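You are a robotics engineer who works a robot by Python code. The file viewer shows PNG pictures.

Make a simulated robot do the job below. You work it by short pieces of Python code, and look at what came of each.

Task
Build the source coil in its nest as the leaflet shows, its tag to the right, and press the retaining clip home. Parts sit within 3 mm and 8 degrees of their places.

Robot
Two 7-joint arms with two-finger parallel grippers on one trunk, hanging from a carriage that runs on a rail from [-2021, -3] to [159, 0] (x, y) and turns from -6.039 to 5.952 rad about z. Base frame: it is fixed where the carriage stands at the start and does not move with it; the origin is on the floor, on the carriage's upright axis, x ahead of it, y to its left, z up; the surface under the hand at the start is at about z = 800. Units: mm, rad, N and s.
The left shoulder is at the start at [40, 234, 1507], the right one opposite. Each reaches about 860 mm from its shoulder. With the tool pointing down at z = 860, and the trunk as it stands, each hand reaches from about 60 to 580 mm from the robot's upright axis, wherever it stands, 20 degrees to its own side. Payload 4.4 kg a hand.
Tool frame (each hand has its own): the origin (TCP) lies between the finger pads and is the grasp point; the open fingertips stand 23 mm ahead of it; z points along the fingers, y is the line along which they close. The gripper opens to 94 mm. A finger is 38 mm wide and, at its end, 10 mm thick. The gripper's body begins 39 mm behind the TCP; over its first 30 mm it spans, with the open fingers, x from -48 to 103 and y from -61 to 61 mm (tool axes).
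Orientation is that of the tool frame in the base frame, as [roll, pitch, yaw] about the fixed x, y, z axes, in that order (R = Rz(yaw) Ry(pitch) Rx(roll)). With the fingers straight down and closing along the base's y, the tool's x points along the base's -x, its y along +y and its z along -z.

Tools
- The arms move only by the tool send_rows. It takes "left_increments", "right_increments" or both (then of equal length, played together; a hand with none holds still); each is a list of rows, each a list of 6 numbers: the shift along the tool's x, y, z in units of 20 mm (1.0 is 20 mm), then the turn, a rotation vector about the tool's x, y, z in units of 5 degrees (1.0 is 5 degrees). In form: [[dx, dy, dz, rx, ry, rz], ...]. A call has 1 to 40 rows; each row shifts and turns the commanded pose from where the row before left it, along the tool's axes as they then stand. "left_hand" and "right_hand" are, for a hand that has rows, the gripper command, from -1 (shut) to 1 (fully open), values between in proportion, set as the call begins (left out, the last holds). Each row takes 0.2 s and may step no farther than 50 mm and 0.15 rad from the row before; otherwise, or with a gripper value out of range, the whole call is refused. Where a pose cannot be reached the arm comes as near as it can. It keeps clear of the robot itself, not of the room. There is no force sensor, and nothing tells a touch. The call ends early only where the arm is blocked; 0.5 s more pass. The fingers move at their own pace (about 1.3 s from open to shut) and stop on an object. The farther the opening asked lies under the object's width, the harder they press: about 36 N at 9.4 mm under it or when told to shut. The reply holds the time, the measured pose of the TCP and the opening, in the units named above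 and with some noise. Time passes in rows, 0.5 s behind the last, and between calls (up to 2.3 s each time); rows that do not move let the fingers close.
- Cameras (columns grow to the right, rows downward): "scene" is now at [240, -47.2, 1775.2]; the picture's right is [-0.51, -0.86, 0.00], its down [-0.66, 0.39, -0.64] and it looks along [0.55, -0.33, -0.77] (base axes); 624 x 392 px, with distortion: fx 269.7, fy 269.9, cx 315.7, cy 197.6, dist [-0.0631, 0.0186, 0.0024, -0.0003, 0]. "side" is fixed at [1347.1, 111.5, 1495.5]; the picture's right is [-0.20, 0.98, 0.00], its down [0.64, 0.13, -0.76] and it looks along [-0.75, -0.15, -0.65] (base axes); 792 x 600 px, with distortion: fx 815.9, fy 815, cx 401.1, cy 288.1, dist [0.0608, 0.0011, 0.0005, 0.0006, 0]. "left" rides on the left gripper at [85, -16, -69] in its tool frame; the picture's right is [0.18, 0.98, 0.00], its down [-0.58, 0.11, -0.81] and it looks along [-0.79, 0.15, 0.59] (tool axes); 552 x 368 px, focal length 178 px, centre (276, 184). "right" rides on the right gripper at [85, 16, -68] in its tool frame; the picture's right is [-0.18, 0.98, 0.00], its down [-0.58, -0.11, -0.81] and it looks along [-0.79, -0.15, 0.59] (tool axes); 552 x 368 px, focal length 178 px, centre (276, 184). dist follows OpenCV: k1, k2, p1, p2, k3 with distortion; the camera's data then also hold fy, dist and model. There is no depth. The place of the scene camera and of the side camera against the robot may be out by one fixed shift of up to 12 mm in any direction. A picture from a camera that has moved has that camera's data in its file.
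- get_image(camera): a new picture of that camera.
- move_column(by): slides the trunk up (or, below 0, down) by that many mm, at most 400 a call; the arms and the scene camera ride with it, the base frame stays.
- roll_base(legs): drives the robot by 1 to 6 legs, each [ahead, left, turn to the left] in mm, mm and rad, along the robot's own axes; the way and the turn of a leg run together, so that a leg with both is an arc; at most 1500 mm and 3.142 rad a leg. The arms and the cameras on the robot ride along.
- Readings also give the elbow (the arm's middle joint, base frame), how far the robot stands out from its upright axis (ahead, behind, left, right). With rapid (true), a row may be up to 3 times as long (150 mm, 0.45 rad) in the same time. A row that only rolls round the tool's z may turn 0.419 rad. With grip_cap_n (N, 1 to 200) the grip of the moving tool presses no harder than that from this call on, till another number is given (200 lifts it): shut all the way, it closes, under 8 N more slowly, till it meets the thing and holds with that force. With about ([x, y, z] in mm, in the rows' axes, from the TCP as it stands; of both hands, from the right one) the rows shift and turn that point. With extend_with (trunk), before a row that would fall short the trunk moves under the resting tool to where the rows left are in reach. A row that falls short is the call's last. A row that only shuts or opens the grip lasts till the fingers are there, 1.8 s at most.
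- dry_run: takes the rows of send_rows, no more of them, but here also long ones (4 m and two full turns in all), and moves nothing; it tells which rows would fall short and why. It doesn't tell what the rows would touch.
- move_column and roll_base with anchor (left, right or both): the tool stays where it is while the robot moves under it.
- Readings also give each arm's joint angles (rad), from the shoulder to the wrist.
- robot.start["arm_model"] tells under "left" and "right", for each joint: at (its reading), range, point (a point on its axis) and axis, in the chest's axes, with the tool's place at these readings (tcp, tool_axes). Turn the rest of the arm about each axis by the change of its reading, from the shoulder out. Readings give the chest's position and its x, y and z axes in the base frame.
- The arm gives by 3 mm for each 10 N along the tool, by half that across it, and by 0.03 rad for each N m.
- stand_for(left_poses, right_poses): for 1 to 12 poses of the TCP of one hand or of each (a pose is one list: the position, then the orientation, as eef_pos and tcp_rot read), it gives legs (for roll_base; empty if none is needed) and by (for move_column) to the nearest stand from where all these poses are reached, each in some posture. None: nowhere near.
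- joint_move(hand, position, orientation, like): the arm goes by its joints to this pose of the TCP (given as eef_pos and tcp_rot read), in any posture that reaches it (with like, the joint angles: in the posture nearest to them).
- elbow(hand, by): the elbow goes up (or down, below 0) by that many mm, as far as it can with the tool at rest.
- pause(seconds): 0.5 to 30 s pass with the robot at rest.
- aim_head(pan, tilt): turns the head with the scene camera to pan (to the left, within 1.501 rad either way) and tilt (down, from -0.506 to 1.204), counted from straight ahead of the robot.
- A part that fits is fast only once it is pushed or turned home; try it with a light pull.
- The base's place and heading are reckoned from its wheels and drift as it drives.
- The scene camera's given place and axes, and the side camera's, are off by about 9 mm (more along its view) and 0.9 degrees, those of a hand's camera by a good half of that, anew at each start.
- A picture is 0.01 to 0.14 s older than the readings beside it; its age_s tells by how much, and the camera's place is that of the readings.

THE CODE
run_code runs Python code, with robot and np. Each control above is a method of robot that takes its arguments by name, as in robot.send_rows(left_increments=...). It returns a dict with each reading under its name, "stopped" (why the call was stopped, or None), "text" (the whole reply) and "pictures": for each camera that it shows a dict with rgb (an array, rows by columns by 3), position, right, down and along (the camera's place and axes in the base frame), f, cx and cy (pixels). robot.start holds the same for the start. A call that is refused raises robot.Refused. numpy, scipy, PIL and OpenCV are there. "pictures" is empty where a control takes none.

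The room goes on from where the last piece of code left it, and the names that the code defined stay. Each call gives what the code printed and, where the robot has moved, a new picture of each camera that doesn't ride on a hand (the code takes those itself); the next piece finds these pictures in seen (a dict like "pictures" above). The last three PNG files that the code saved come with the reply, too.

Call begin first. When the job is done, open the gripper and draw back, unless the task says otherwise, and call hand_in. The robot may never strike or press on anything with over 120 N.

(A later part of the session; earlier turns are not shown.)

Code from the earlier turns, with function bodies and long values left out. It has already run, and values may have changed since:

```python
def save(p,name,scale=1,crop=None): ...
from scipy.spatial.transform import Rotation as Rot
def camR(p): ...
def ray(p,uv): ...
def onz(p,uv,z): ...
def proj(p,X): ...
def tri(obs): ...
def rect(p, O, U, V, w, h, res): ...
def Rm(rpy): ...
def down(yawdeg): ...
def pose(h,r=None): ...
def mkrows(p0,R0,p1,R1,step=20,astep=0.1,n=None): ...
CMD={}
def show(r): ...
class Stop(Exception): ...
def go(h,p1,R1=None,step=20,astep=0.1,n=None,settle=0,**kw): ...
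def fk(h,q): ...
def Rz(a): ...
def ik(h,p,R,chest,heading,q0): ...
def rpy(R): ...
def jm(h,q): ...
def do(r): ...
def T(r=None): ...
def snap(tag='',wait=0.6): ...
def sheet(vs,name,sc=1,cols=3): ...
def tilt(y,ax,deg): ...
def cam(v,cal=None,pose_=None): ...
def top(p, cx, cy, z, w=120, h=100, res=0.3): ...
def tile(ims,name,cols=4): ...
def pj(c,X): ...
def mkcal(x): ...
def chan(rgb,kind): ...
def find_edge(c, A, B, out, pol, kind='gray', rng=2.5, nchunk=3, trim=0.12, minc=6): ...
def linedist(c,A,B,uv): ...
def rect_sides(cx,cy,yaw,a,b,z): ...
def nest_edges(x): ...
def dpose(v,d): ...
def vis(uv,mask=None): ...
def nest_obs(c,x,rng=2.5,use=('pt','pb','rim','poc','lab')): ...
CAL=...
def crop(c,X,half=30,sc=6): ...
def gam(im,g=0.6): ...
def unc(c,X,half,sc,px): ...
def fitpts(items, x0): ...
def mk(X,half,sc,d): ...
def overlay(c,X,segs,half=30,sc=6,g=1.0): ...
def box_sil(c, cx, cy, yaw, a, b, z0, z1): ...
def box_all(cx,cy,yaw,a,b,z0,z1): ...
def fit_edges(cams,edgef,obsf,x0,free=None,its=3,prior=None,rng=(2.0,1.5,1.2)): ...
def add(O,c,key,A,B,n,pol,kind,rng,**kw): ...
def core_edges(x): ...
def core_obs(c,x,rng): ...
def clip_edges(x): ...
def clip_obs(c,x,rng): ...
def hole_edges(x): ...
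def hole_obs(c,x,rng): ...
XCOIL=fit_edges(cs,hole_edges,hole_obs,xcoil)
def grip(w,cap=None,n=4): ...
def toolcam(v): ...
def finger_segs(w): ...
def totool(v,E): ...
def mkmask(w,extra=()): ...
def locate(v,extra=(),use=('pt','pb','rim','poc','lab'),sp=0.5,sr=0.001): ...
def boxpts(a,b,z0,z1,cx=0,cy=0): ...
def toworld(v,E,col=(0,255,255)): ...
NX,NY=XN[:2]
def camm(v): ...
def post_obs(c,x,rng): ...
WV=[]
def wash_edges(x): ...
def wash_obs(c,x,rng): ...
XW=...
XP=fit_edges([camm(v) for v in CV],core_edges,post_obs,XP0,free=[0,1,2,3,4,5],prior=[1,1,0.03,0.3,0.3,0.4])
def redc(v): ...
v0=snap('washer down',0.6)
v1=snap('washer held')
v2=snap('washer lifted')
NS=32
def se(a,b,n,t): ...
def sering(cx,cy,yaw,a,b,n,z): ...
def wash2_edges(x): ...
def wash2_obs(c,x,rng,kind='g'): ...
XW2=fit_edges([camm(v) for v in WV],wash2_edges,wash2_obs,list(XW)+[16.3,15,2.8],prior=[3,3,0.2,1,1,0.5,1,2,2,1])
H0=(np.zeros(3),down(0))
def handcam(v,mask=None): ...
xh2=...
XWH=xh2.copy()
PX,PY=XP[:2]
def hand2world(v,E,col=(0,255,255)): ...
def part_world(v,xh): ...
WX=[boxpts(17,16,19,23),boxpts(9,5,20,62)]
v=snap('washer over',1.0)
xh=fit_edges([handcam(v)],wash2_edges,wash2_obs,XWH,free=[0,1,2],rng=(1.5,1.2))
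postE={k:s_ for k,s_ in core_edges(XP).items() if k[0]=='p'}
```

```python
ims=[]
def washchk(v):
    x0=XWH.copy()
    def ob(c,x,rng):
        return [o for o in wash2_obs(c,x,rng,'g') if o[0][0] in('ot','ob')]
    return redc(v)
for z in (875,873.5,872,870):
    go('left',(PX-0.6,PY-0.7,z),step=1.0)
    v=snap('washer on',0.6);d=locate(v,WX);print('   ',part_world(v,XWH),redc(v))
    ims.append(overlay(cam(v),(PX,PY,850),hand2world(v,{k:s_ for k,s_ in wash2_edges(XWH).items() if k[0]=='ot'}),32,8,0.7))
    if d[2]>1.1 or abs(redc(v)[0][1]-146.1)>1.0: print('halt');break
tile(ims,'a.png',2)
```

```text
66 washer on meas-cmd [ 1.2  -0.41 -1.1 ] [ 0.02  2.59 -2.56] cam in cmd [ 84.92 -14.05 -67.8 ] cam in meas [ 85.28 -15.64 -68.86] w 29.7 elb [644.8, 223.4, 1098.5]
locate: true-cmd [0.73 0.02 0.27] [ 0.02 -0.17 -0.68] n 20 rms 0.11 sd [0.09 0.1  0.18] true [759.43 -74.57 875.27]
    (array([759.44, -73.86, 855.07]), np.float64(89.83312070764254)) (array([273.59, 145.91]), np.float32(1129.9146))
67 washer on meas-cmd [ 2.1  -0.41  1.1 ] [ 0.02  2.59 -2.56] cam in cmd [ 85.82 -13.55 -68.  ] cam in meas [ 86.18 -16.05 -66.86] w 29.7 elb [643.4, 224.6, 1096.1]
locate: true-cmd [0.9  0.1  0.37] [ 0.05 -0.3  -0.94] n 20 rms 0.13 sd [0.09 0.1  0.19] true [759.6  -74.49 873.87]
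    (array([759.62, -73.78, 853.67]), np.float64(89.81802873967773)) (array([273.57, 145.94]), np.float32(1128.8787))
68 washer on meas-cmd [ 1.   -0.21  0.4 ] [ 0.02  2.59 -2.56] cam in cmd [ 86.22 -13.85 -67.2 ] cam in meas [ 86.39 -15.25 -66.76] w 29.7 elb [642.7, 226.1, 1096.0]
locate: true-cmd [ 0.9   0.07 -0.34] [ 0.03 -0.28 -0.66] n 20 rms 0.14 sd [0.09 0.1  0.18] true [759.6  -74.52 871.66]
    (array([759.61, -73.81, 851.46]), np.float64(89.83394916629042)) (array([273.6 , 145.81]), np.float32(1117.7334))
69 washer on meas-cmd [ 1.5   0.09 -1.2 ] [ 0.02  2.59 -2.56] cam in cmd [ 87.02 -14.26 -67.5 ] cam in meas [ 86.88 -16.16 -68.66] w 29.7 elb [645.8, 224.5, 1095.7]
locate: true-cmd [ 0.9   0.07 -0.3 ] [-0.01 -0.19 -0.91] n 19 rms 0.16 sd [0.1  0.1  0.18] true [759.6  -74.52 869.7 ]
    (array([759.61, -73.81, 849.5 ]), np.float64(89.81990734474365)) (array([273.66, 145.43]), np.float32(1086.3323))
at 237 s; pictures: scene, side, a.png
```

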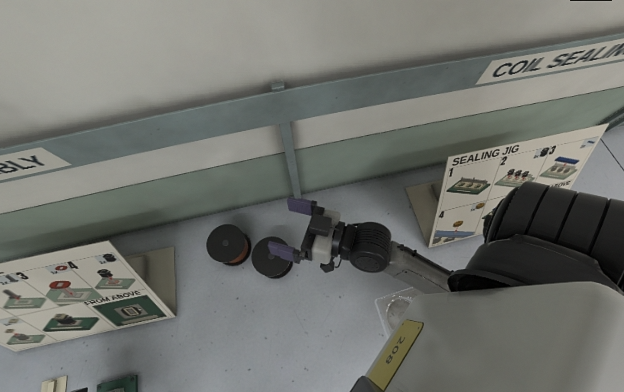

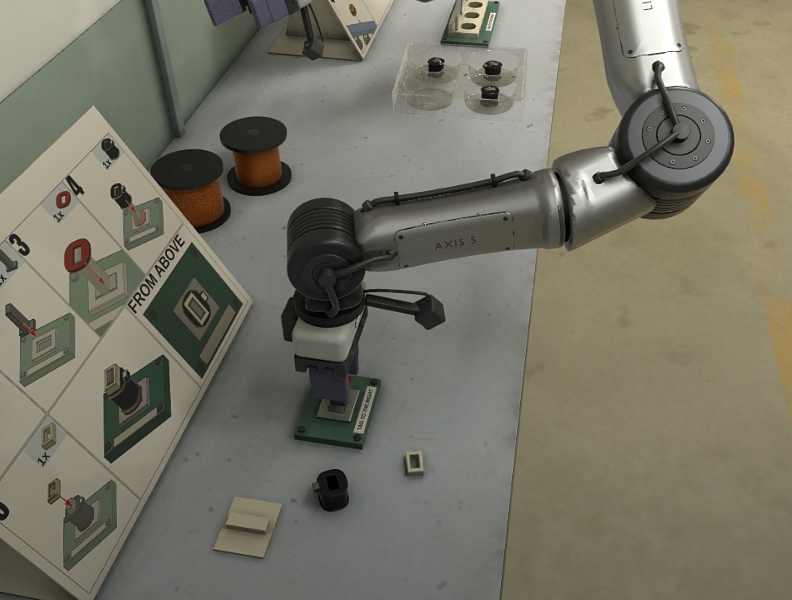

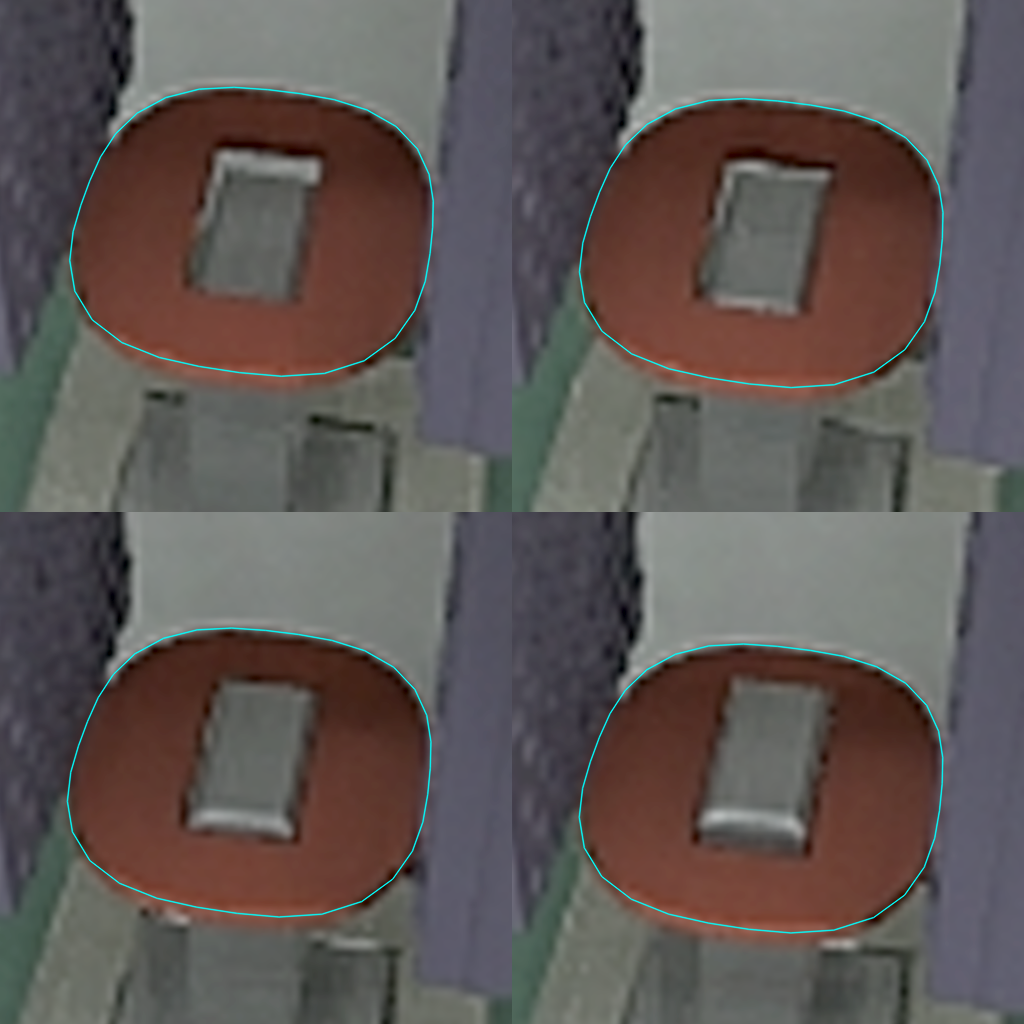

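```python
ims=[]
for z in (860,848,840,837.4):
    go('left',(PX-0.8,PY-0.75,z),step=2.0)
    v=snap('washer on',0.6);d=locate(v,[boxpts(17,16,19,23),boxpts(9,5,-15,45)]);print('   ',part_world(v,XWH))
    ims.append(overlay(cam(v),(PX,PY,z-20),hand2world(v,{k:s_ for k,s_ in wash2_edges(XWH).items() if k[0]=='ot'}),40,6,0.7))
    if d[2]>1.3: print('halt');break
else:
    grip(46,n=6)
    v=snap('washer placed');ims.append(gam(crop(cam(v),(PX,PY,820),40,6),0.7))
    go('left',(PX-0.8,PY-0.75,890),step=6)
    v=snap('washer placed');locate(v,[boxpts(17,16,30,80)]);ims.append(overlay(cam(v),(PX,PY,825),postE.values(),40,6,0.7))
tile(ims,'a.png',3)
```

```text
70 washer on meas-cmd [ 1.2  -0.36  0.  ] [ 0.02  2.59 -2.56] cam in cmd [ 85.17 -13.55 -67.3 ] cam in meas [ 85.49 -15.14 -67.26] w 29.7 elb [638.5, 221.5, 1092.4]
locate: true-cmd [ 0.9  -0.51 -0.22] [-0.1  -0.23 -0.86] n 18 rms 0.16 sd [0.09 0.09 0.17] true [759.4  -75.15 859.78]
    (array([759.41, -74.44, 839.58]), np.float64(89.82234474224376))
71 washer on meas-cmd [ 2.5  -0.16 -1.  ] [ 0.02  2.59 -2.56] cam in cmd [ 86.47 -13.66 -67.3 ] cam in meas [ 86.57 -16.55 -68.26] w 29.7 elb [636.0, 219.9, 1085.9]
locate: true-cmd [ 1.16 -0.28 -0.22] [-0.08 -0.23 -0.84] n 16 rms 0.12 sd [0.09 0.09 0.15] true [759.66 -74.92 847.78]
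    (array([759.67, -74.21, 827.58]), np.float64(89.82402811409848))
72 washer on meas-cmd [ 1.4  -0.06 -0.6 ] [ 0.02  2.59 -2.56] cam in cmd [ 85.87 -13.05 -67.8 ] cam in meas [ 85.89 -14.85 -68.36] w 29.7 elb [639.1, 218.1, 1084.0]
locate: true-cmd [ 0.78 -0.22  0.16] [-0.09 -0.24 -0.84] n 16 rms 0.14 sd [0.09 0.09 0.15] true [759.28 -74.86 840.16]
    (array([759.29, -74.15, 819.96]), np.float64(89.8236182958493))
73 washer on meas-cmd [ 0.6  -0.16 -0.4 ] [ 0.02  2.59 -2.56] cam in cmd [ 85.27 -12.95 -68.5 ] cam in meas [ 85.4  -13.94 -68.86] w 29.7 elb [636.4, 219.4, 1081.1]
locate: true-cmd [ 0.98 -0.21  0.66] [-0.08 -0.26 -0.9 ] n 16 rms 0.13 sd [0.09 0.09 0.15] true [759.48 -74.85 838.06]
    (array([759.5 , -74.14, 817.86]), np.float64(89.820296441507))
grip 46 -> 46.2
74 washer placed meas-cmd [ 0.9  -0.46 -1.5 ] [ 0.02  2.59 -2.56] cam in cmd [ 85.57 -13.45 -66.5 ] cam in meas [ 85.99 -14.75 -67.96] w 46.2 elb [636.4, 219.4, 1081.1]
75 washer placed meas-cmd [ 1.1  -0.16 -0.3 ] [ 0.02  2.59 -2.56] cam in cmd [ 86.57 -14.26 -66.9 ] cam in meas [ 86.68 -15.75 -67.16] w 46.2 elb [651.1, 228.0, 1102.0]
locate: true-cmd [ 0.25  0.63 -0.82] [-0.02 -0.12 -0.36] n 20 rms 0.10 sd [0.1  0.12 0.22] true [758.75 -74.01 889.18]
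at 249 s; pictures: scene, side, a.png
```

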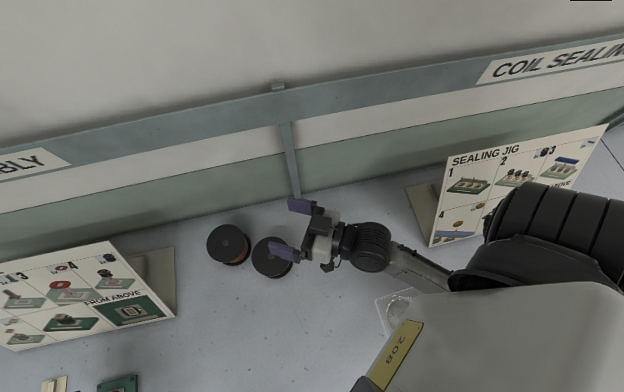

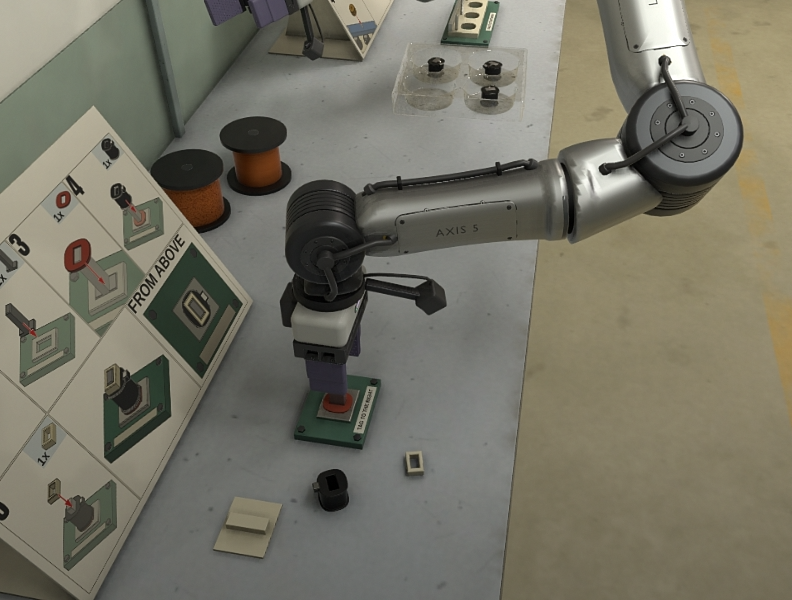

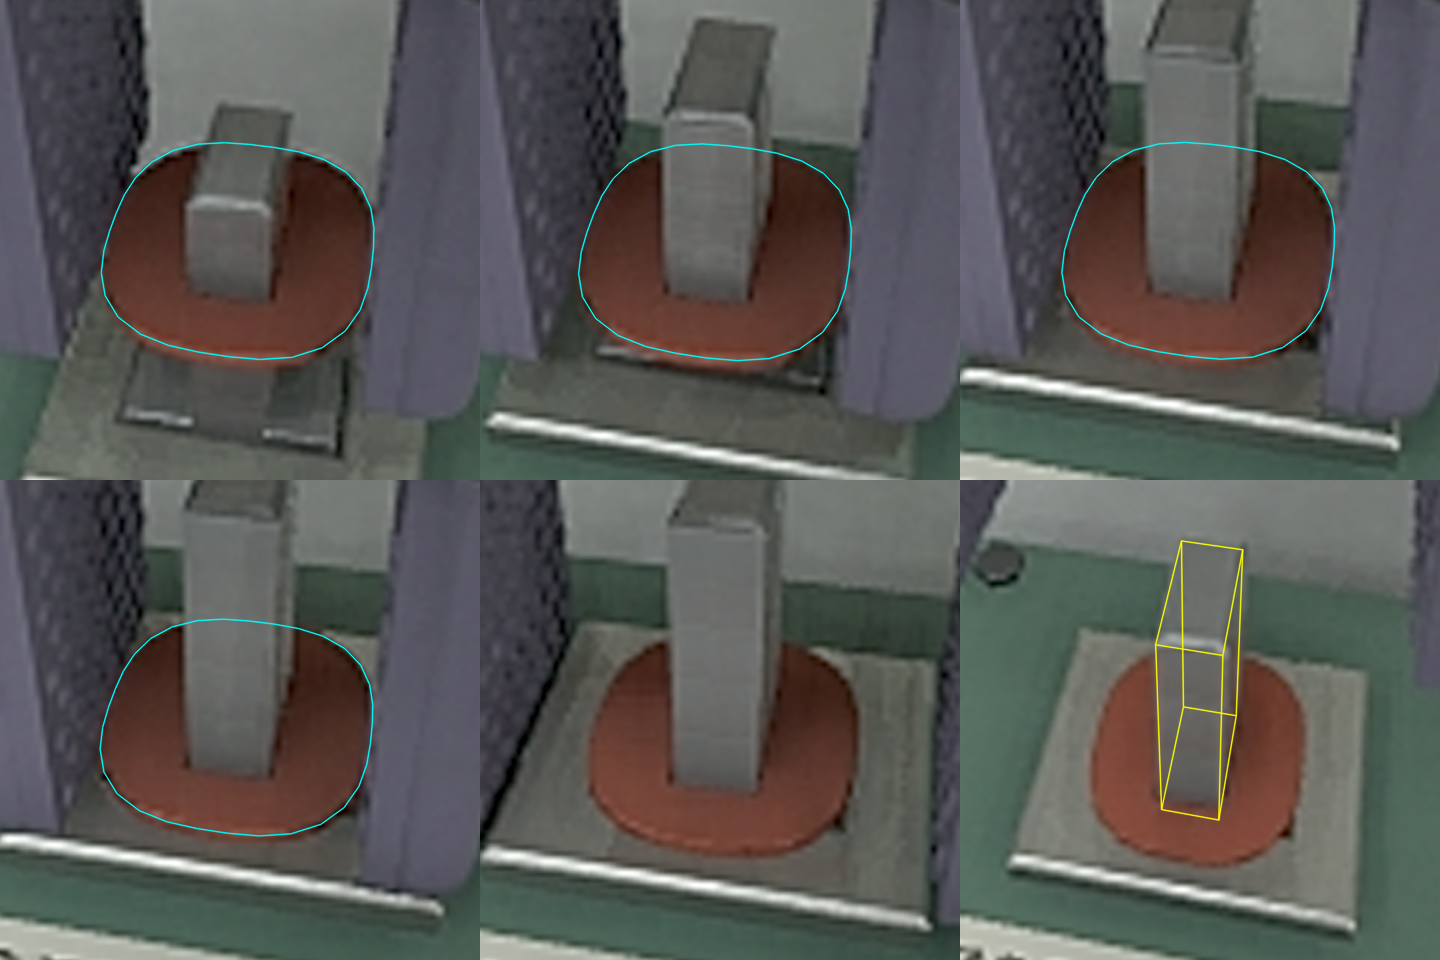

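```python
grip(94)
CV=[]
for y in (150,90,45,0):
    go('left',(NX,NY,885),down(y),astep=0.14);v=snap('post',0.8);locate(v,[boxpts(12,12,30,72)]);v['mask']=mkmask(v['w']);CV.append(v)
def post_obs(c,x,rng):
    cx,cy,yaw,a,b,zt,fa,fb,z0,zf=x;O=[]
    for k,(A,B,n) in box_sil(c,cx,cy,yaw,a,b,zf+4,zt).items():
        if k[0]!='b': add(O,c,('p',)+k,A,B,n,0,'r',rng,nchunk=4 if k[0]=='v' else 2,minc=4)
    return O
XP=fit_edges([camm(v) for v in CV],core_edges,post_obs,XP,free=[0,1,2,3,4,5],prior=[1,1,0.03,0.3,0.3,0.3])
tile([overlay(cam(v),(NX,NY,835),[s_ for k,s_ in core_edges(XP).items() if k[0]=='p'],33,6,0.8) for v in CV],'a.png',4)
go('left',(NX,NY,895),step=10)
go('left',(871,-51,895),down(60),step=15)
KV=[]
for y,z in ((60,865),(170,865),(117.9,865)):
    go('left',(871,-51,z),down(y),step=12,astep=0.14);v=snap('coil',0.8);v['mask']=mkmask(v['w']);KV.append(v)
def coil_edges(x):
    cx,cy,yaw,ha,hb,zt,h,a,b,n=x[:10]
    E={('h',k):s_ for k,s_ in enumerate(rect_sides(cx,cy,yaw,ha,hb,zt))}
    for k,s_ in enumerate(sering(cx,cy,yaw,a,b,n,zt)):E['ot',k]=s_
    for k,s_ in enumerate(sering(cx,cy,yaw,a,b,n,zt-h)):E['ob',k]=s_
    if len(x)>10:
        Rt=Rot.from_rotvec([x[10],x[11],0]).as_matrix();o=np.array([cx,cy,zt])
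        E={k:(Rt@(s_[0]-o)+o,Rt@(s_[1]-o)+o,Rt@s_[2]) for k,s_ in E.items()}
    return E
def coil_obs(c,x,rng):
    E=coil_edges(x);O=[];tagdir=Rz(x[2])@np.array([0,-1.,0])
    for k in range(4): add(O,c,('h',k),*E['h',k],1,'gray',rng,nchunk=2,minc=3)
    for k in range(NS):
        A,B,n=E['ot',k];u=c['position']-A;u[2]=0;u/=np.linalg.norm(u)
        if u@n<-0.15 and n@tagdir<0.96: add(O,c,('ot',k),A,B,n,1,'gray',rng,nchunk=1,trim=0.05,minc=6)
        if u@n>0.2: add(O,c,('ob',k),*E['ob',k],1,'gray',rng,nchunk=1,trim=0.05,minc=6)
    return O
XK=fit_edges([camm(v) for v in KV],coil_edges,coil_obs,list(XCOIL)+[25.4,15.9,14.9,2.72],prior=[3,3,0.2,1,1,1,1,2,2,1],rng=(3,2,1.2))
tile([overlay(cam(v),(XK[0],XK[1],815),coil_edges(XK).values(),38,7,0.6) for v in KV],'b.png',3)
```

```text
grip 94 -> 93.9
76 post meas-cmd [ 1.47  0.15 -1.8 ] [ 1.38 -0.8  -3.99] cam in cmd [ 84.28 -14.88 -66.8 ] cam in meas [ 85.41 -15.98 -68.63] w 93.9 elb [620.9, 219.7, 1069.6]
locate: true-cmd [ 1.03  0.37 -0.98] [ 0.15 -0.37 -1.04] n 20 rms 0.22 sd [0.12 0.09 0.29] true [760.16 -73.68 884.02]
77 post meas-cmd [ 1.77 -0.15 -1.7 ] [ 0.    0.59 -2.8 ] cam in cmd [ 85.15 -13.63 -67.6 ] cam in meas [ 85.26 -15.68 -69.29] w 93.9 elb [648.7, 228.4, 1102.5]
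locate: true-cmd [ 1.2  -0.08 -0.66] [-0.08 -0.39 -0.61] n 23 rms 0.09 sd [0.1  0.1  0.18] true [760.33 -74.13 884.34]
78 post meas-cmd [0.77 0.55 0.8 ] [-1.13 -2.54  0.6 ] cam in cmd [ 86.21 -14.98 -66.6 ] cam in meas [ 85.35 -14.91 -65.75] w 93.9 elb [661.0, 228.3, 1120.4]
locate: true-cmd [ 0.63  0.13 -0.75] [-0.21 -0.04 -0.72] n 20 rms 0.20 sd [0.13 0.1  0.25] true [759.76 -73.93 884.25]
79 post meas-cmd [0.87 0.35 1.2 ] [ 0.6  2.  -3. ] cam in cmd [ 87.27 -16.55 -68.  ] cam in meas [ 86.22 -16.5  -66.96] w 93.9 elb [670.9, 226.0, 1137.6]
locate: true-cmd [ 0.96  0.02 -0.18] [-0.18  0.03 -0.58] n 22 rms 0.14 sd [0.12 0.09 0.22] true [760.08 -74.03 884.82]
fit [759.64 -74.47   1.67   8.23   3.92 852.26   8.    12.7  810.9  814.9 ] yaw 95.69 n 49 rms 0.45 sd [0.07 0.09 0.01 0.08 0.08 0.18]
80 coil meas-cmd [0.4 0.6 0.7] [-0.07  1.88 -3.2 ] cam in cmd [ 87.58 -14.31 -67.6 ] cam in meas [ 86.75 -14.74 -66.96] w 93.9 elb [669.7, 191.1, 1119.8]
81 coil meas-cmd [ 1.4  0.1 -0.2] [-0.58  0.1  -3.06] cam in cmd [ 84.74 -15.25 -67.  ] cam in meas [ 86.05 -15.89 -67.19] w 93.9 elb [645.4, 178.6, 1081.4]
82 coil meas-cmd [1.6 0.1 0.1] [ 2.93  0.88 -2.74] cam in cmd [ 84.75 -14.31 -67.4 ] cam in meas [ 85.56 -15.96 -67.05] w 93.9 elb [659.7, 186.8, 1099.7]
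fit [870.32 -50.48   0.49   8.92   4.91 826.9   25.54  15.55  14.73   2.73] yaw 28.19 n 104 rms 0.33 sd [0.05 0.06 0.01 0.07 0.1  0.1  0.28 0.09 0.13 0.08]
at 273 s; pictures: scene, side, a.png, b.png
```

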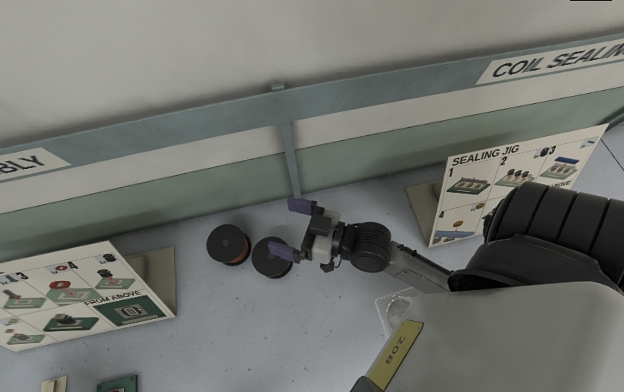

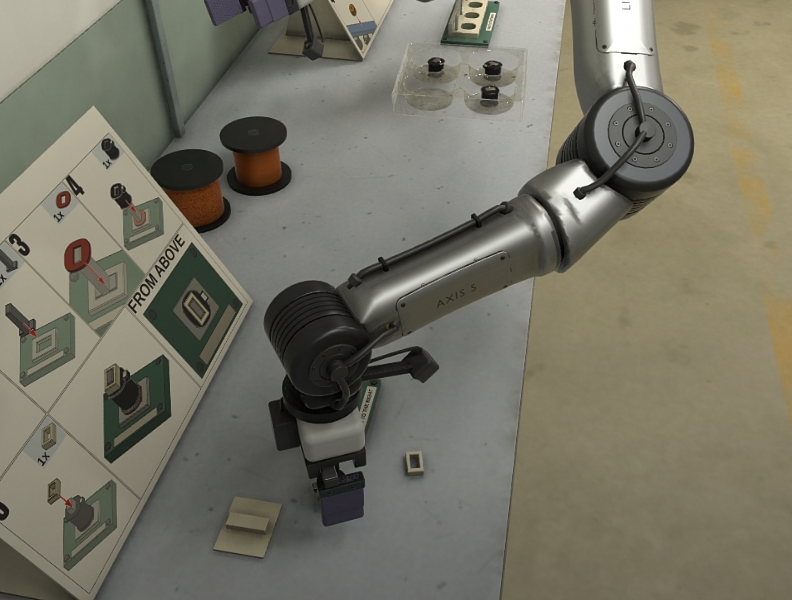

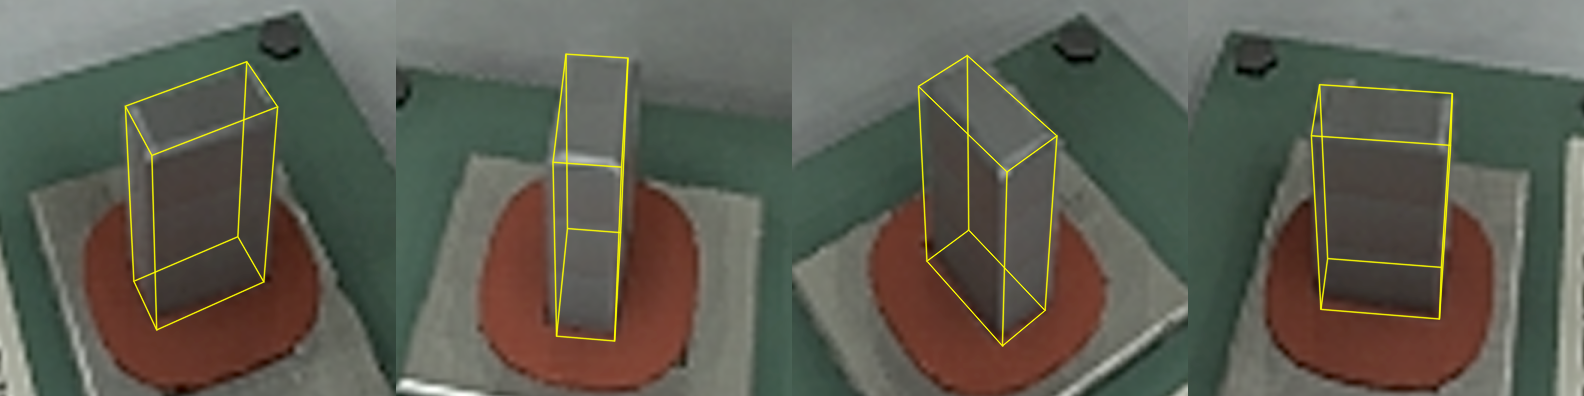

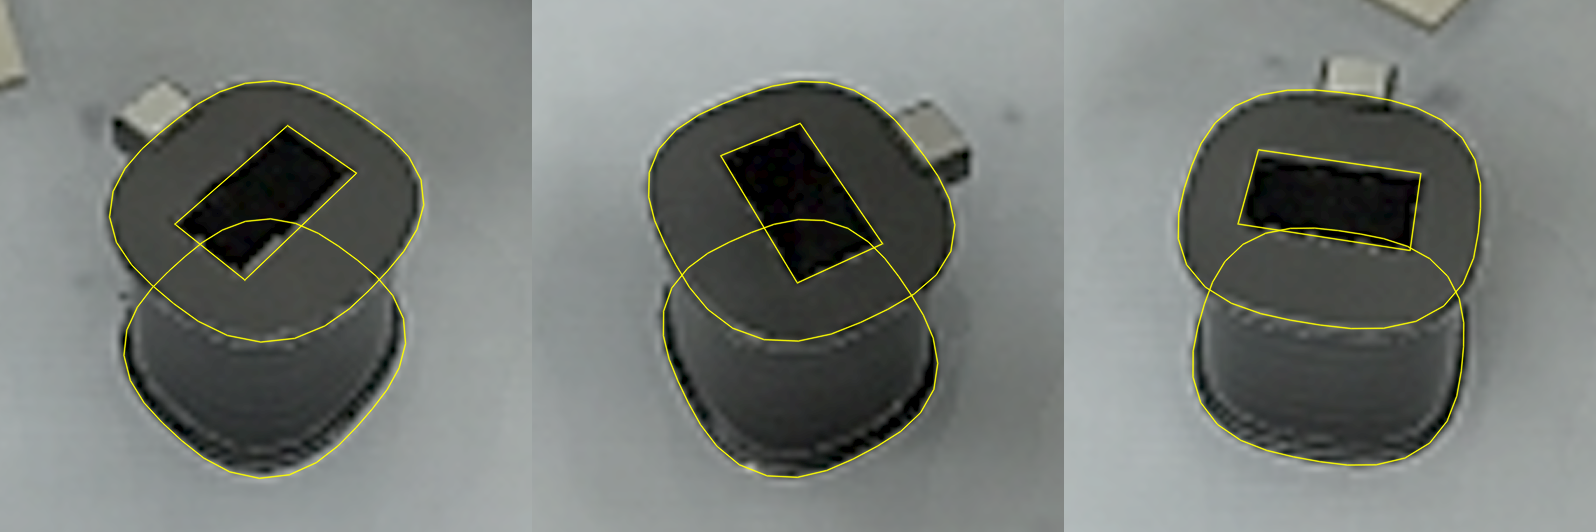

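```python
_chan=chan
def chan(rgb,kind):
    a=rgb.astype(np.float32)
    if kind=='green': return 4*(a[...,1]-a[...,0])
    return _chan(rgb,kind)
def post_obs(c,x,rng):
    cx,cy,yaw,a,b,zt,fa,fb,z0,zf=x;O=[];G=chan(c['rgb'],'green');Rr=chan(c['rgb'],'red')
    for k,(A,B,n) in box_sil(c,cx,cy,yaw,a,b,zf+2.5,zt).items():
        N=8 if k[0]=='v' else (4 if k[1]%2 else 2)
        for i in range(N):
            s0,s1=0.06+0.88*i/N,0.06+0.88*(i+1)/N
            a_,b_=A+(B-A)*s0,A+(B-A)*s1
            uv=pj(c,[a_+n*2.8,b_+n*2.8]).round().astype(int)
            if uv.min()<0 or uv[:,1].max()>367 or uv[:,0].max()>551: continue
            if k[0]!='b' and G[uv[:,1],uv[:,0]].min()>60: add(O,c,('p',)+k,a_,b_,n,1,'green',rng,nchunk=1,trim=0,minc=10)
            elif k[0]!='b' and Rr[uv[:,1],uv[:,0]].min()>25: add(O,c,('p',)+k,a_,b_,n,1,'red',rng,nchunk=1,trim=0,minc=6)
    return O
XP=fit_edges([camm(v) for v in CV],core_edges,post_obs,[759.3,-74,np.pi/2,8,4,852,8,12.7,810.9,814.9],free=[0,1,2,3,4,5],prior=[1,1,0.05,0.3,0.3,0.3])
tile([overlay(cam(v),(NX,NY,835),[s_ for k,s_ in core_edges(XP).items() if k[0]=='p'],28,7,0.8) for v in CV]+[top(cam(v),NX,NY,852,28,28,28/392.01) for v in CV],'a.png',4)
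```

```text
fit [759.27 -74.31   1.57   8.44   4.34 851.7    8.    12.7  810.9  814.9 ] yaw 89.85 n 54 rms 0.20 sd [0.06 0.05 0.01 0.06 0.08 0.13]
at 273 s; pictures: a.png
```

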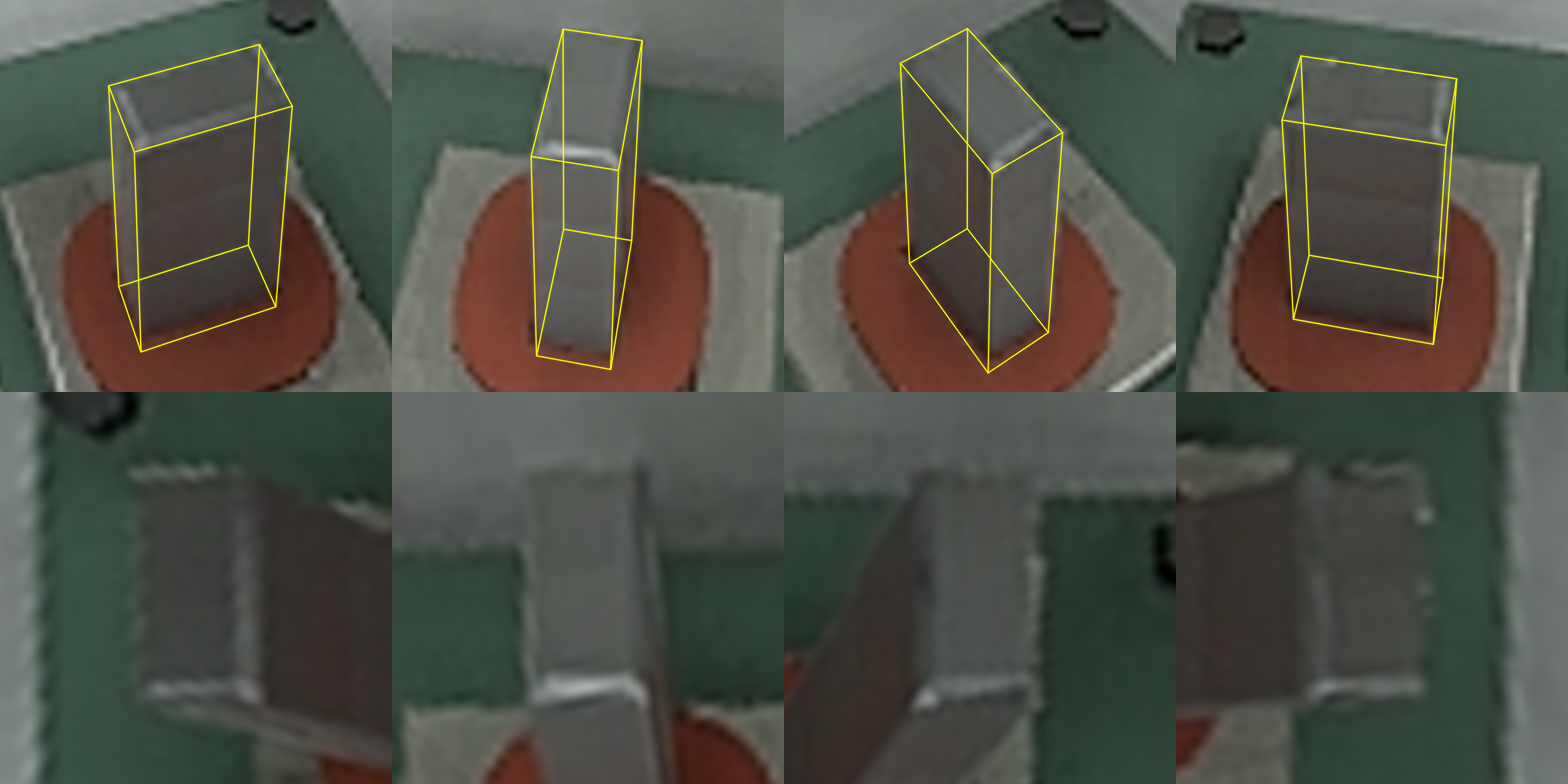

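```python
PX,PY=XP[:2];XP[3:6]=8,4,852
postE={k:s_ for k,s_ in core_edges(XP).items() if k[0]=='p'}
yk=90+np.degrees(XK[2])-0.1
grip(52)
go('left',(XK[0],XK[1],840),down(yk),step=6)
go('left',(XK[0],XK[1],823.5),step=3)
v0=snap('coil down',0.8)
x0=np.r_[XK,0,0];x0[[0,1,2,5]]=[0,0,-np.pi/2,XK[5]-823.5]
xk0=fit_edges([handcam(v0)],coil_edges,coil_obs,x0,free=[0,1,2,5],rng=(3,2,1.2))
grip(36,cap=18,n=5)
grip(0,cap=18,n=8)
v1=snap('coil held')
go('left',(XK[0],XK[1],828),step=2)
go('left',(XK[0],XK[1],860),step=6)
v2=snap('coil lifted')
for v in (v1,v2):
    xk=fit_edges([handcam(v)],coil_edges,coil_obs,xk0,free=[0,1,2,11],rng=(2,1.5,1.2));print(np.degrees(xk[10:]))
tile([overlay(handcam(v),(0,0,-8),coil_edges(x).values(),42,6,0.6) for v,x in ((v0,xk0),(v1,xk0),(v2,xk))],'a.png',3)
```

```text
grip 52 -> 51.8
83 coil down meas-cmd [ 1.08 -0.22 -0.2 ] [ 1.16 -0.06 -8.14] cam in cmd [ 84.92 -14.31 -67.3 ] cam in meas [ 85.57 -15.82 -67.42] w 51.8 elb [651.5, 169.2, 1082.6]
fit [-0.04 -0.01 -1.56  8.92  4.91  3.31 25.54 15.55 14.73  2.73  0.    0.  ] yaw -89.57 n 29 rms 0.23 sd [0.16 0.07 0.02 0.16]
grip 36 -> 36.7
grip 0 -> 31.6
84 coil held meas-cmd [ 1.38  0.18 -0.2 ] [ 0.28 -0.52 -0.14] cam in cmd [ 85.48 -14.92 -67.  ] cam in meas [ 85.97 -16.2  -67.21] w 31.6 elb [651.5, 169.2, 1082.6]
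85 coil lifted meas-cmd [ 1.78  0.28 -2.  ] [ 0.28 -0.52 -0.14] cam in cmd [ 85.24 -14.48 -66.8 ] cam in meas [ 85.83 -16.16 -68.81] w 31.6 elb [655.3, 185.1, 1095.8]
fit [-0.36  0.09 -1.56  8.92  4.91  3.31 25.54 15.55 14.73  2.73  0.   -0.  ] yaw -89.11 n 19 rms 0.21 sd [0.14 0.09 0.02 0.01]
[ 0.   -0.27]
fit [-0.38  0.17 -1.56  8.92  4.91  3.31 25.54 15.55 14.73  2.73  0.   -0.  ] yaw -89.22 n 19 rms 0.24 sd [0.14 0.09 0.02 0.01]
[ 0.   -0.23]
at 288 s; pictures: scene, side, a.png
```

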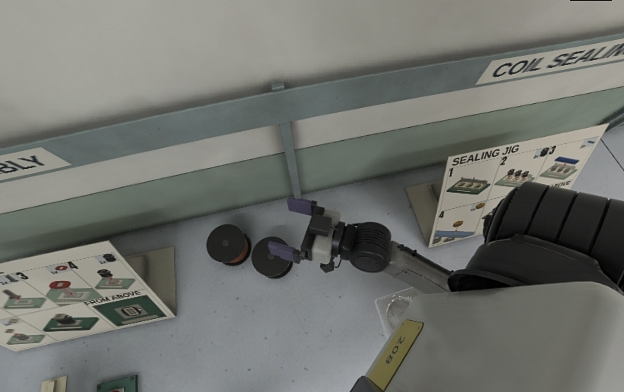

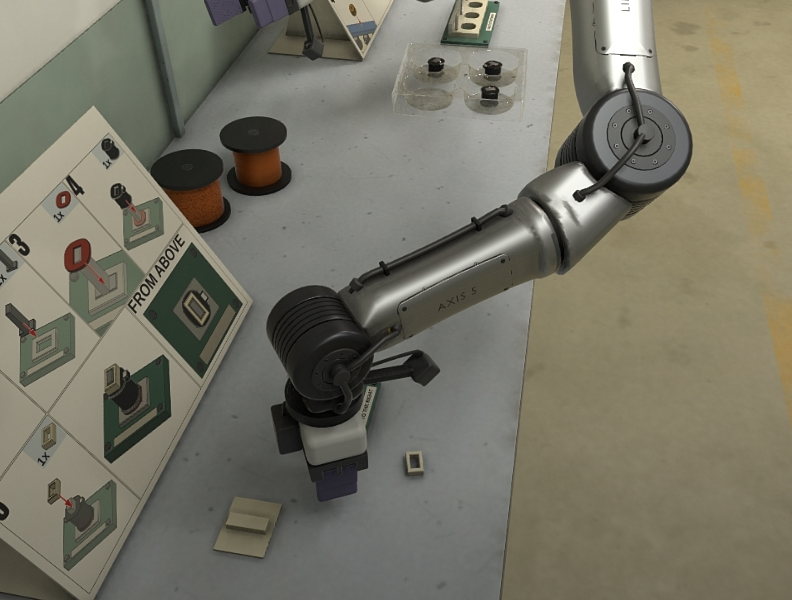

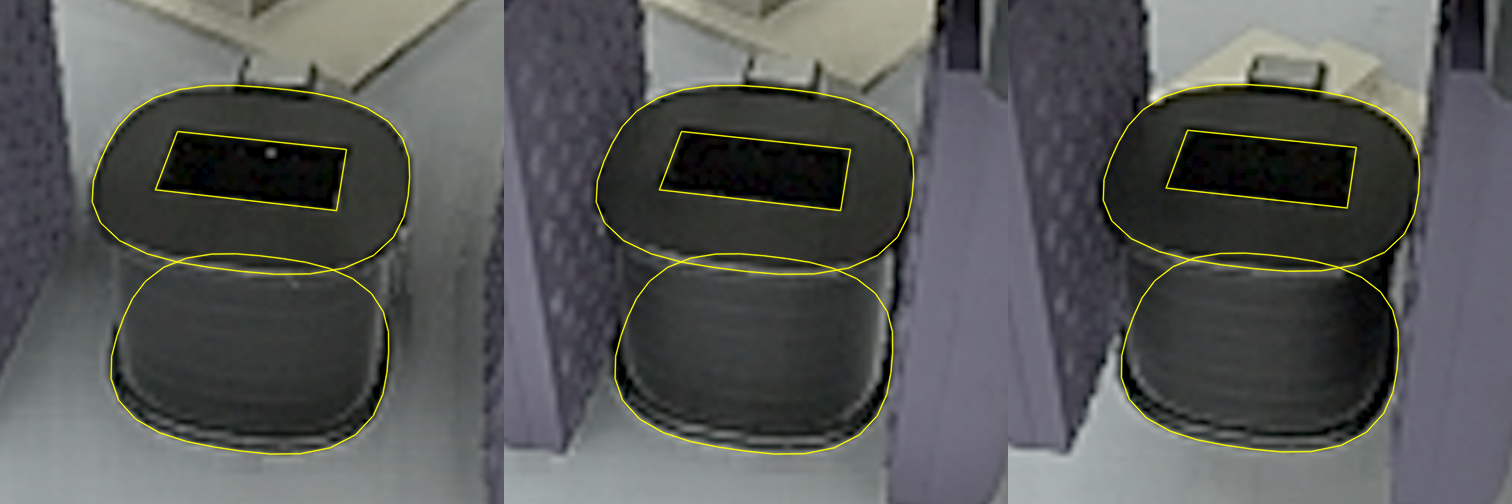

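```python
XKH=xk0.copy();XKH[[0,1,2]]=[-0.25,0.05,np.radians(-89.4)];XKH[10:]=0
KX=[boxpts(16,16,-4,23),boxpts(5,9,20,62),boxpts(17,17,55,62)]
go('left',(XK[0],XK[1],895),step=8)
go('left',(PX-0.7,PY,895),down(-0.7),step=10,astep=0.09)
go('left',(PX-0.7,PY,878),step=4)
v=snap('coil over',1.0);locate(v,KX)
xk=fit_edges([handcam(v)],coil_edges,coil_obs,XKH,free=[0,1,2],rng=(1.5,1.2))
print(part_world(v,XKH),PX,PY)
tile([overlay(cam(v),(PX,PY,853),list(postE.values())+hand2world(v,coil_edges(XKH)),60,6,0.6),gam(crop(cam(v),(PX,PY,853),60,6),0.7)],'a.png',2)
```

```text
86 coil over meas-cmd [ 2.03  0.01 -0.7 ] [ 4.59 -0.06 -1.78] cam in cmd [ 85.93 -17.26 -66.4 ] cam in meas [ 83.86 -17.68 -67.02] w 31.6 elb [671.0, 227.4, 1128.1]
locate: true-cmd [ 0.39  0.42 -0.84] [-0.03  0.05 -0.47] n 12 rms 0.19 sd [0.13 0.1  0.33] true [758.96 -73.89 877.16]
fit [-0.46 -0.15 -1.6   8.92  4.91  3.31 25.54 15.55 14.73  2.73  0.    0.  ] yaw -91.85 n 19 rms 0.27 sd [0.07 0.11 0.03]
(array([758.71, -73.83, 880.47]), np.float64(-90.12673626892666)) 759.268930124181 -74.30546844250881
at 297 s; pictures: scene, side, a.png
```

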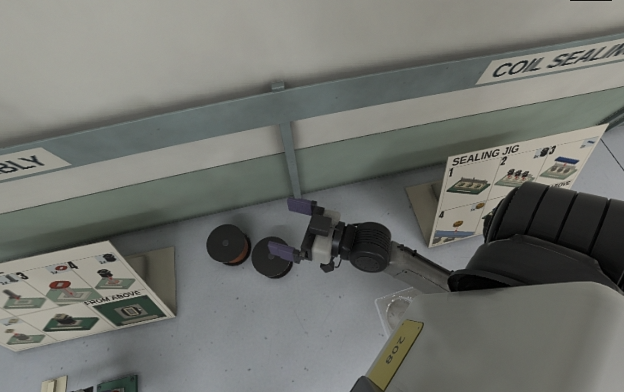

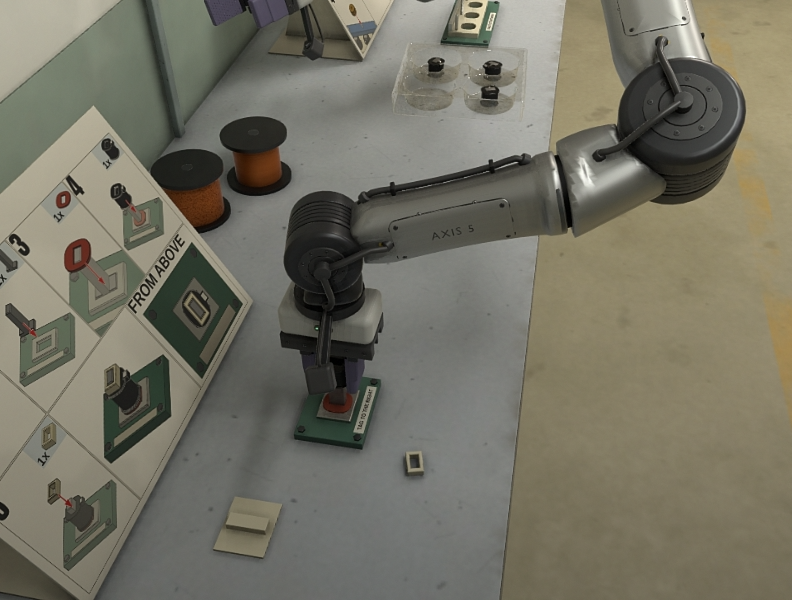

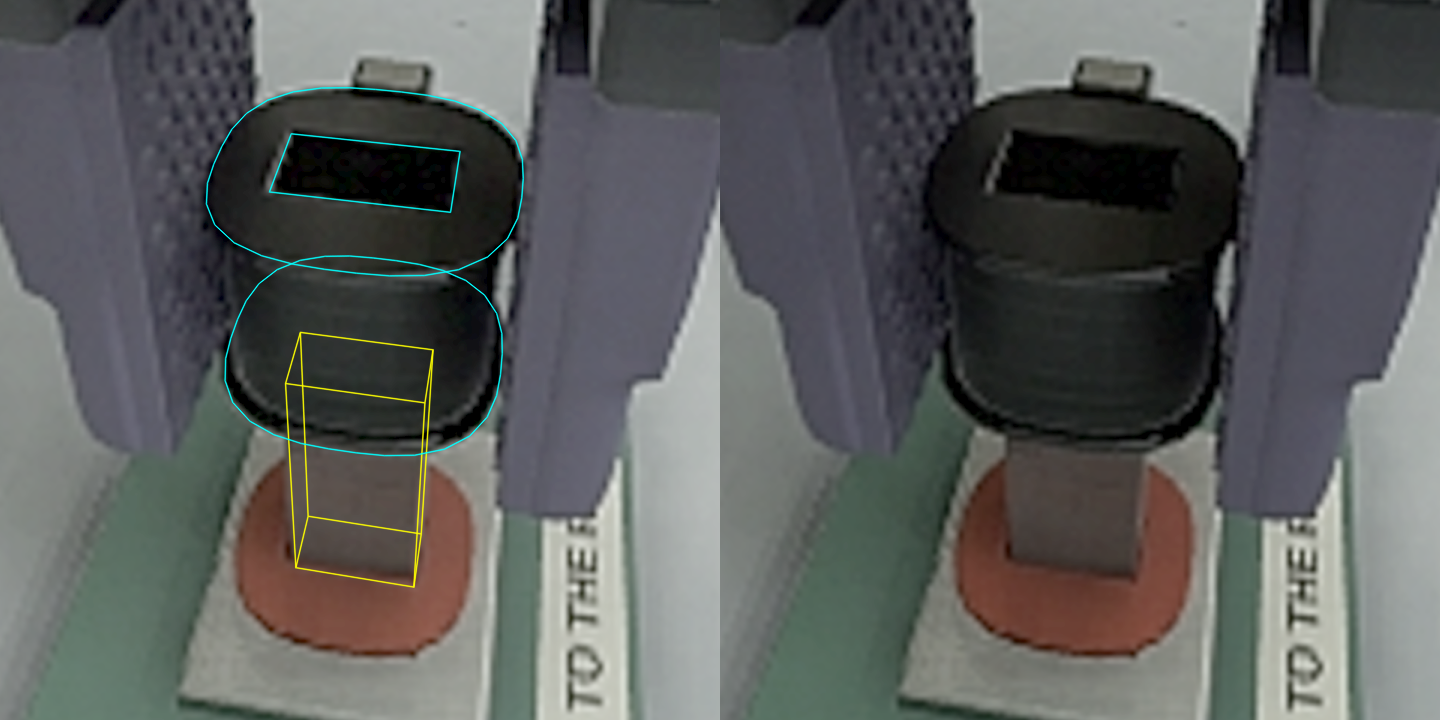

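```python
XKH[0]=-0.35
def servo(z,xh,extra,tol=0.25,tries=3,use=('pt','pb','rim','lab')):
    for i in range(tries):
        v=snap('servo',0.6);d=locate(v,extra,use)
        c_,yw_=part_world(v,xh);e=np.array([PX,PY])-c_[:2];print('   part',c_,round(yw_,2),'err',e)
        if abs(e).max()<tol or i==tries-1: return v,d
        p=CMD['left'][0].copy();p[:2]+=0.8*e;p[2]=z;go('left',p,step=1)
go('left',(PX-0.1,PY-0.45,876.8),step=1)
v,d0=servo(876.8,XKH,KX)
ims=[]
for z in (875.2,873.8,872.5,871):
    p=CMD['left'][0].copy();p[2]=z;go('left',p,step=1)
    v=snap('coil on',0.6);d=locate(v,KX,('pt','pb','rim','lab'));print('   ',part_world(v,XKH))
    ims.append(overlay(cam(v),(PX,PY,855),list(postE.values())+hand2world(v,coil_edges(XKH)),48,5,0.6))
    if d[2]>0.9: print('halt');break
tile(ims,'a.png',2)
```

```text
87 servo meas-cmd [ 0.73 -0.64 -0.2 ] [ 2.59 -0.03 -1.78] cam in cmd [ 87.14 -15.82 -67.2 ] cam in meas [ 86.38 -16.79 -67.36] w 31.6 elb [669.1, 228.2, 1130.3]
locate: true-cmd [ 0.55 -0.39 -0.8 ] [-0.24  0.05 -0.55] n 12 rms 0.20 sd [0.14 0.11 0.38] true [759.72 -75.15 876.  ]
   part [759.37 -75.09 879.31] -90.13 err [-0.1   0.79]
88 servo meas-cmd [ 0.81 -0.88 -0.8 ] [ 4.59 -0.06 -1.78] cam in cmd [ 87.62 -16.1  -65.6 ] cam in meas [ 86.77 -17.42 -66.32] w 31.6 elb [668.0, 224.6, 1132.3]
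locate: true-cmd [ 0.86  0.05 -0.94] [-0.14  0.03 -0.53] n 12 rms 0.20 sd [0.14 0.1  0.38] true [759.94 -74.08 875.86]
   part [759.59 -74.02 879.17] -90.13 err [-0.32 -0.28]
89 servo meas-cmd [ 0.97 -0.75 -0.8 ] [ 4.59 -0.06 -1.78] cam in cmd [ 87.78 -16.23 -65.5 ] cam in meas [ 86.77 -17.42 -66.22] w 31.6 elb [668.0, 224.6, 1132.3]
locate: true-cmd [ 1.01  0.21 -1.17] [-0.08  0.   -0.72] n 11 rms 0.19 sd [0.13 0.1  0.33] true [759.84 -74.14 875.63]
   part [759.49 -74.09 878.94] -90.14 err [-0.22 -0.22]
90 coil on meas-cmd [ 2.27  0.05 -0.7 ] [ 4.59 -0.06 -1.78] cam in cmd [ 87.29 -15.32 -67.2 ] cam in meas [ 84.99 -15.7  -67.83] w 31.6 elb [669.3, 223.4, 1134.1]
locate: true-cmd [ 0.43  0.14 -0.69] [-0.09  0.03 -0.65] n 11 rms 0.18 sd [0.13 0.1  0.31] true [759.26 -74.21 874.51]
    (array([758.91, -74.15, 877.82]), np.float64(-90.1373206526666))
91 coil on meas-cmd [ 2.47  0.65 -0.9 ] [ 4.59 -0.06 -1.78] cam in cmd [ 88.18 -16.53 -66.3 ] cam in meas [ 85.68 -16.31 -67.13] w 31.6 elb [670.1, 223.5, 1129.6]
locate: true-cmd [ 0.42  0.13 -0.48] [-0.1   0.02 -0.54] n 11 rms 0.17 sd [0.12 0.09 0.29] true [759.25 -74.22 873.32]
    (array([758.9 , -74.17, 876.63]), np.float64(-90.13069945025343))
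92 coil on meas-cmd [ 0.47 -0.45 -1.  ] [ 4.59 -0.06 -1.78] cam in cmd [ 86.99 -15.32 -67.2 ] cam in meas [ 86.49 -16.23 -68.13] w 31.6 elb [670.1, 223.5, 1129.6]
locate: true-cmd [ 0.39  0.15 -0.34] [-0.1   0.02 -0.53] n 11 rms 0.17 sd [0.12 0.09 0.28] true [759.22 -74.2  872.16]
    (array([758.87, -74.15, 875.47]), np.float64(-90.13043526316068))
93 coil on meas-cmd [ 1.17  0.05 -1.1 ] [ 4.59 -0.06 -1.78] cam in cmd [ 86.87 -16.71 -66.  ] cam in meas [ 85.67 -17.11 -67.02] w 31.6 elb [668.0, 222.4, 1127.1]
locate: true-cmd [ 0.36  0.17 -1.03] [-0.09  0.05 -0.64] n 11 rms 0.18 sd [0.12 0.09 0.3 ] true [759.19 -74.19 869.97]
    (array([758.84, -74.13, 873.28]), np.float64(-90.13671603002074))
at 305 s; pictures: scene, side, a.png
```

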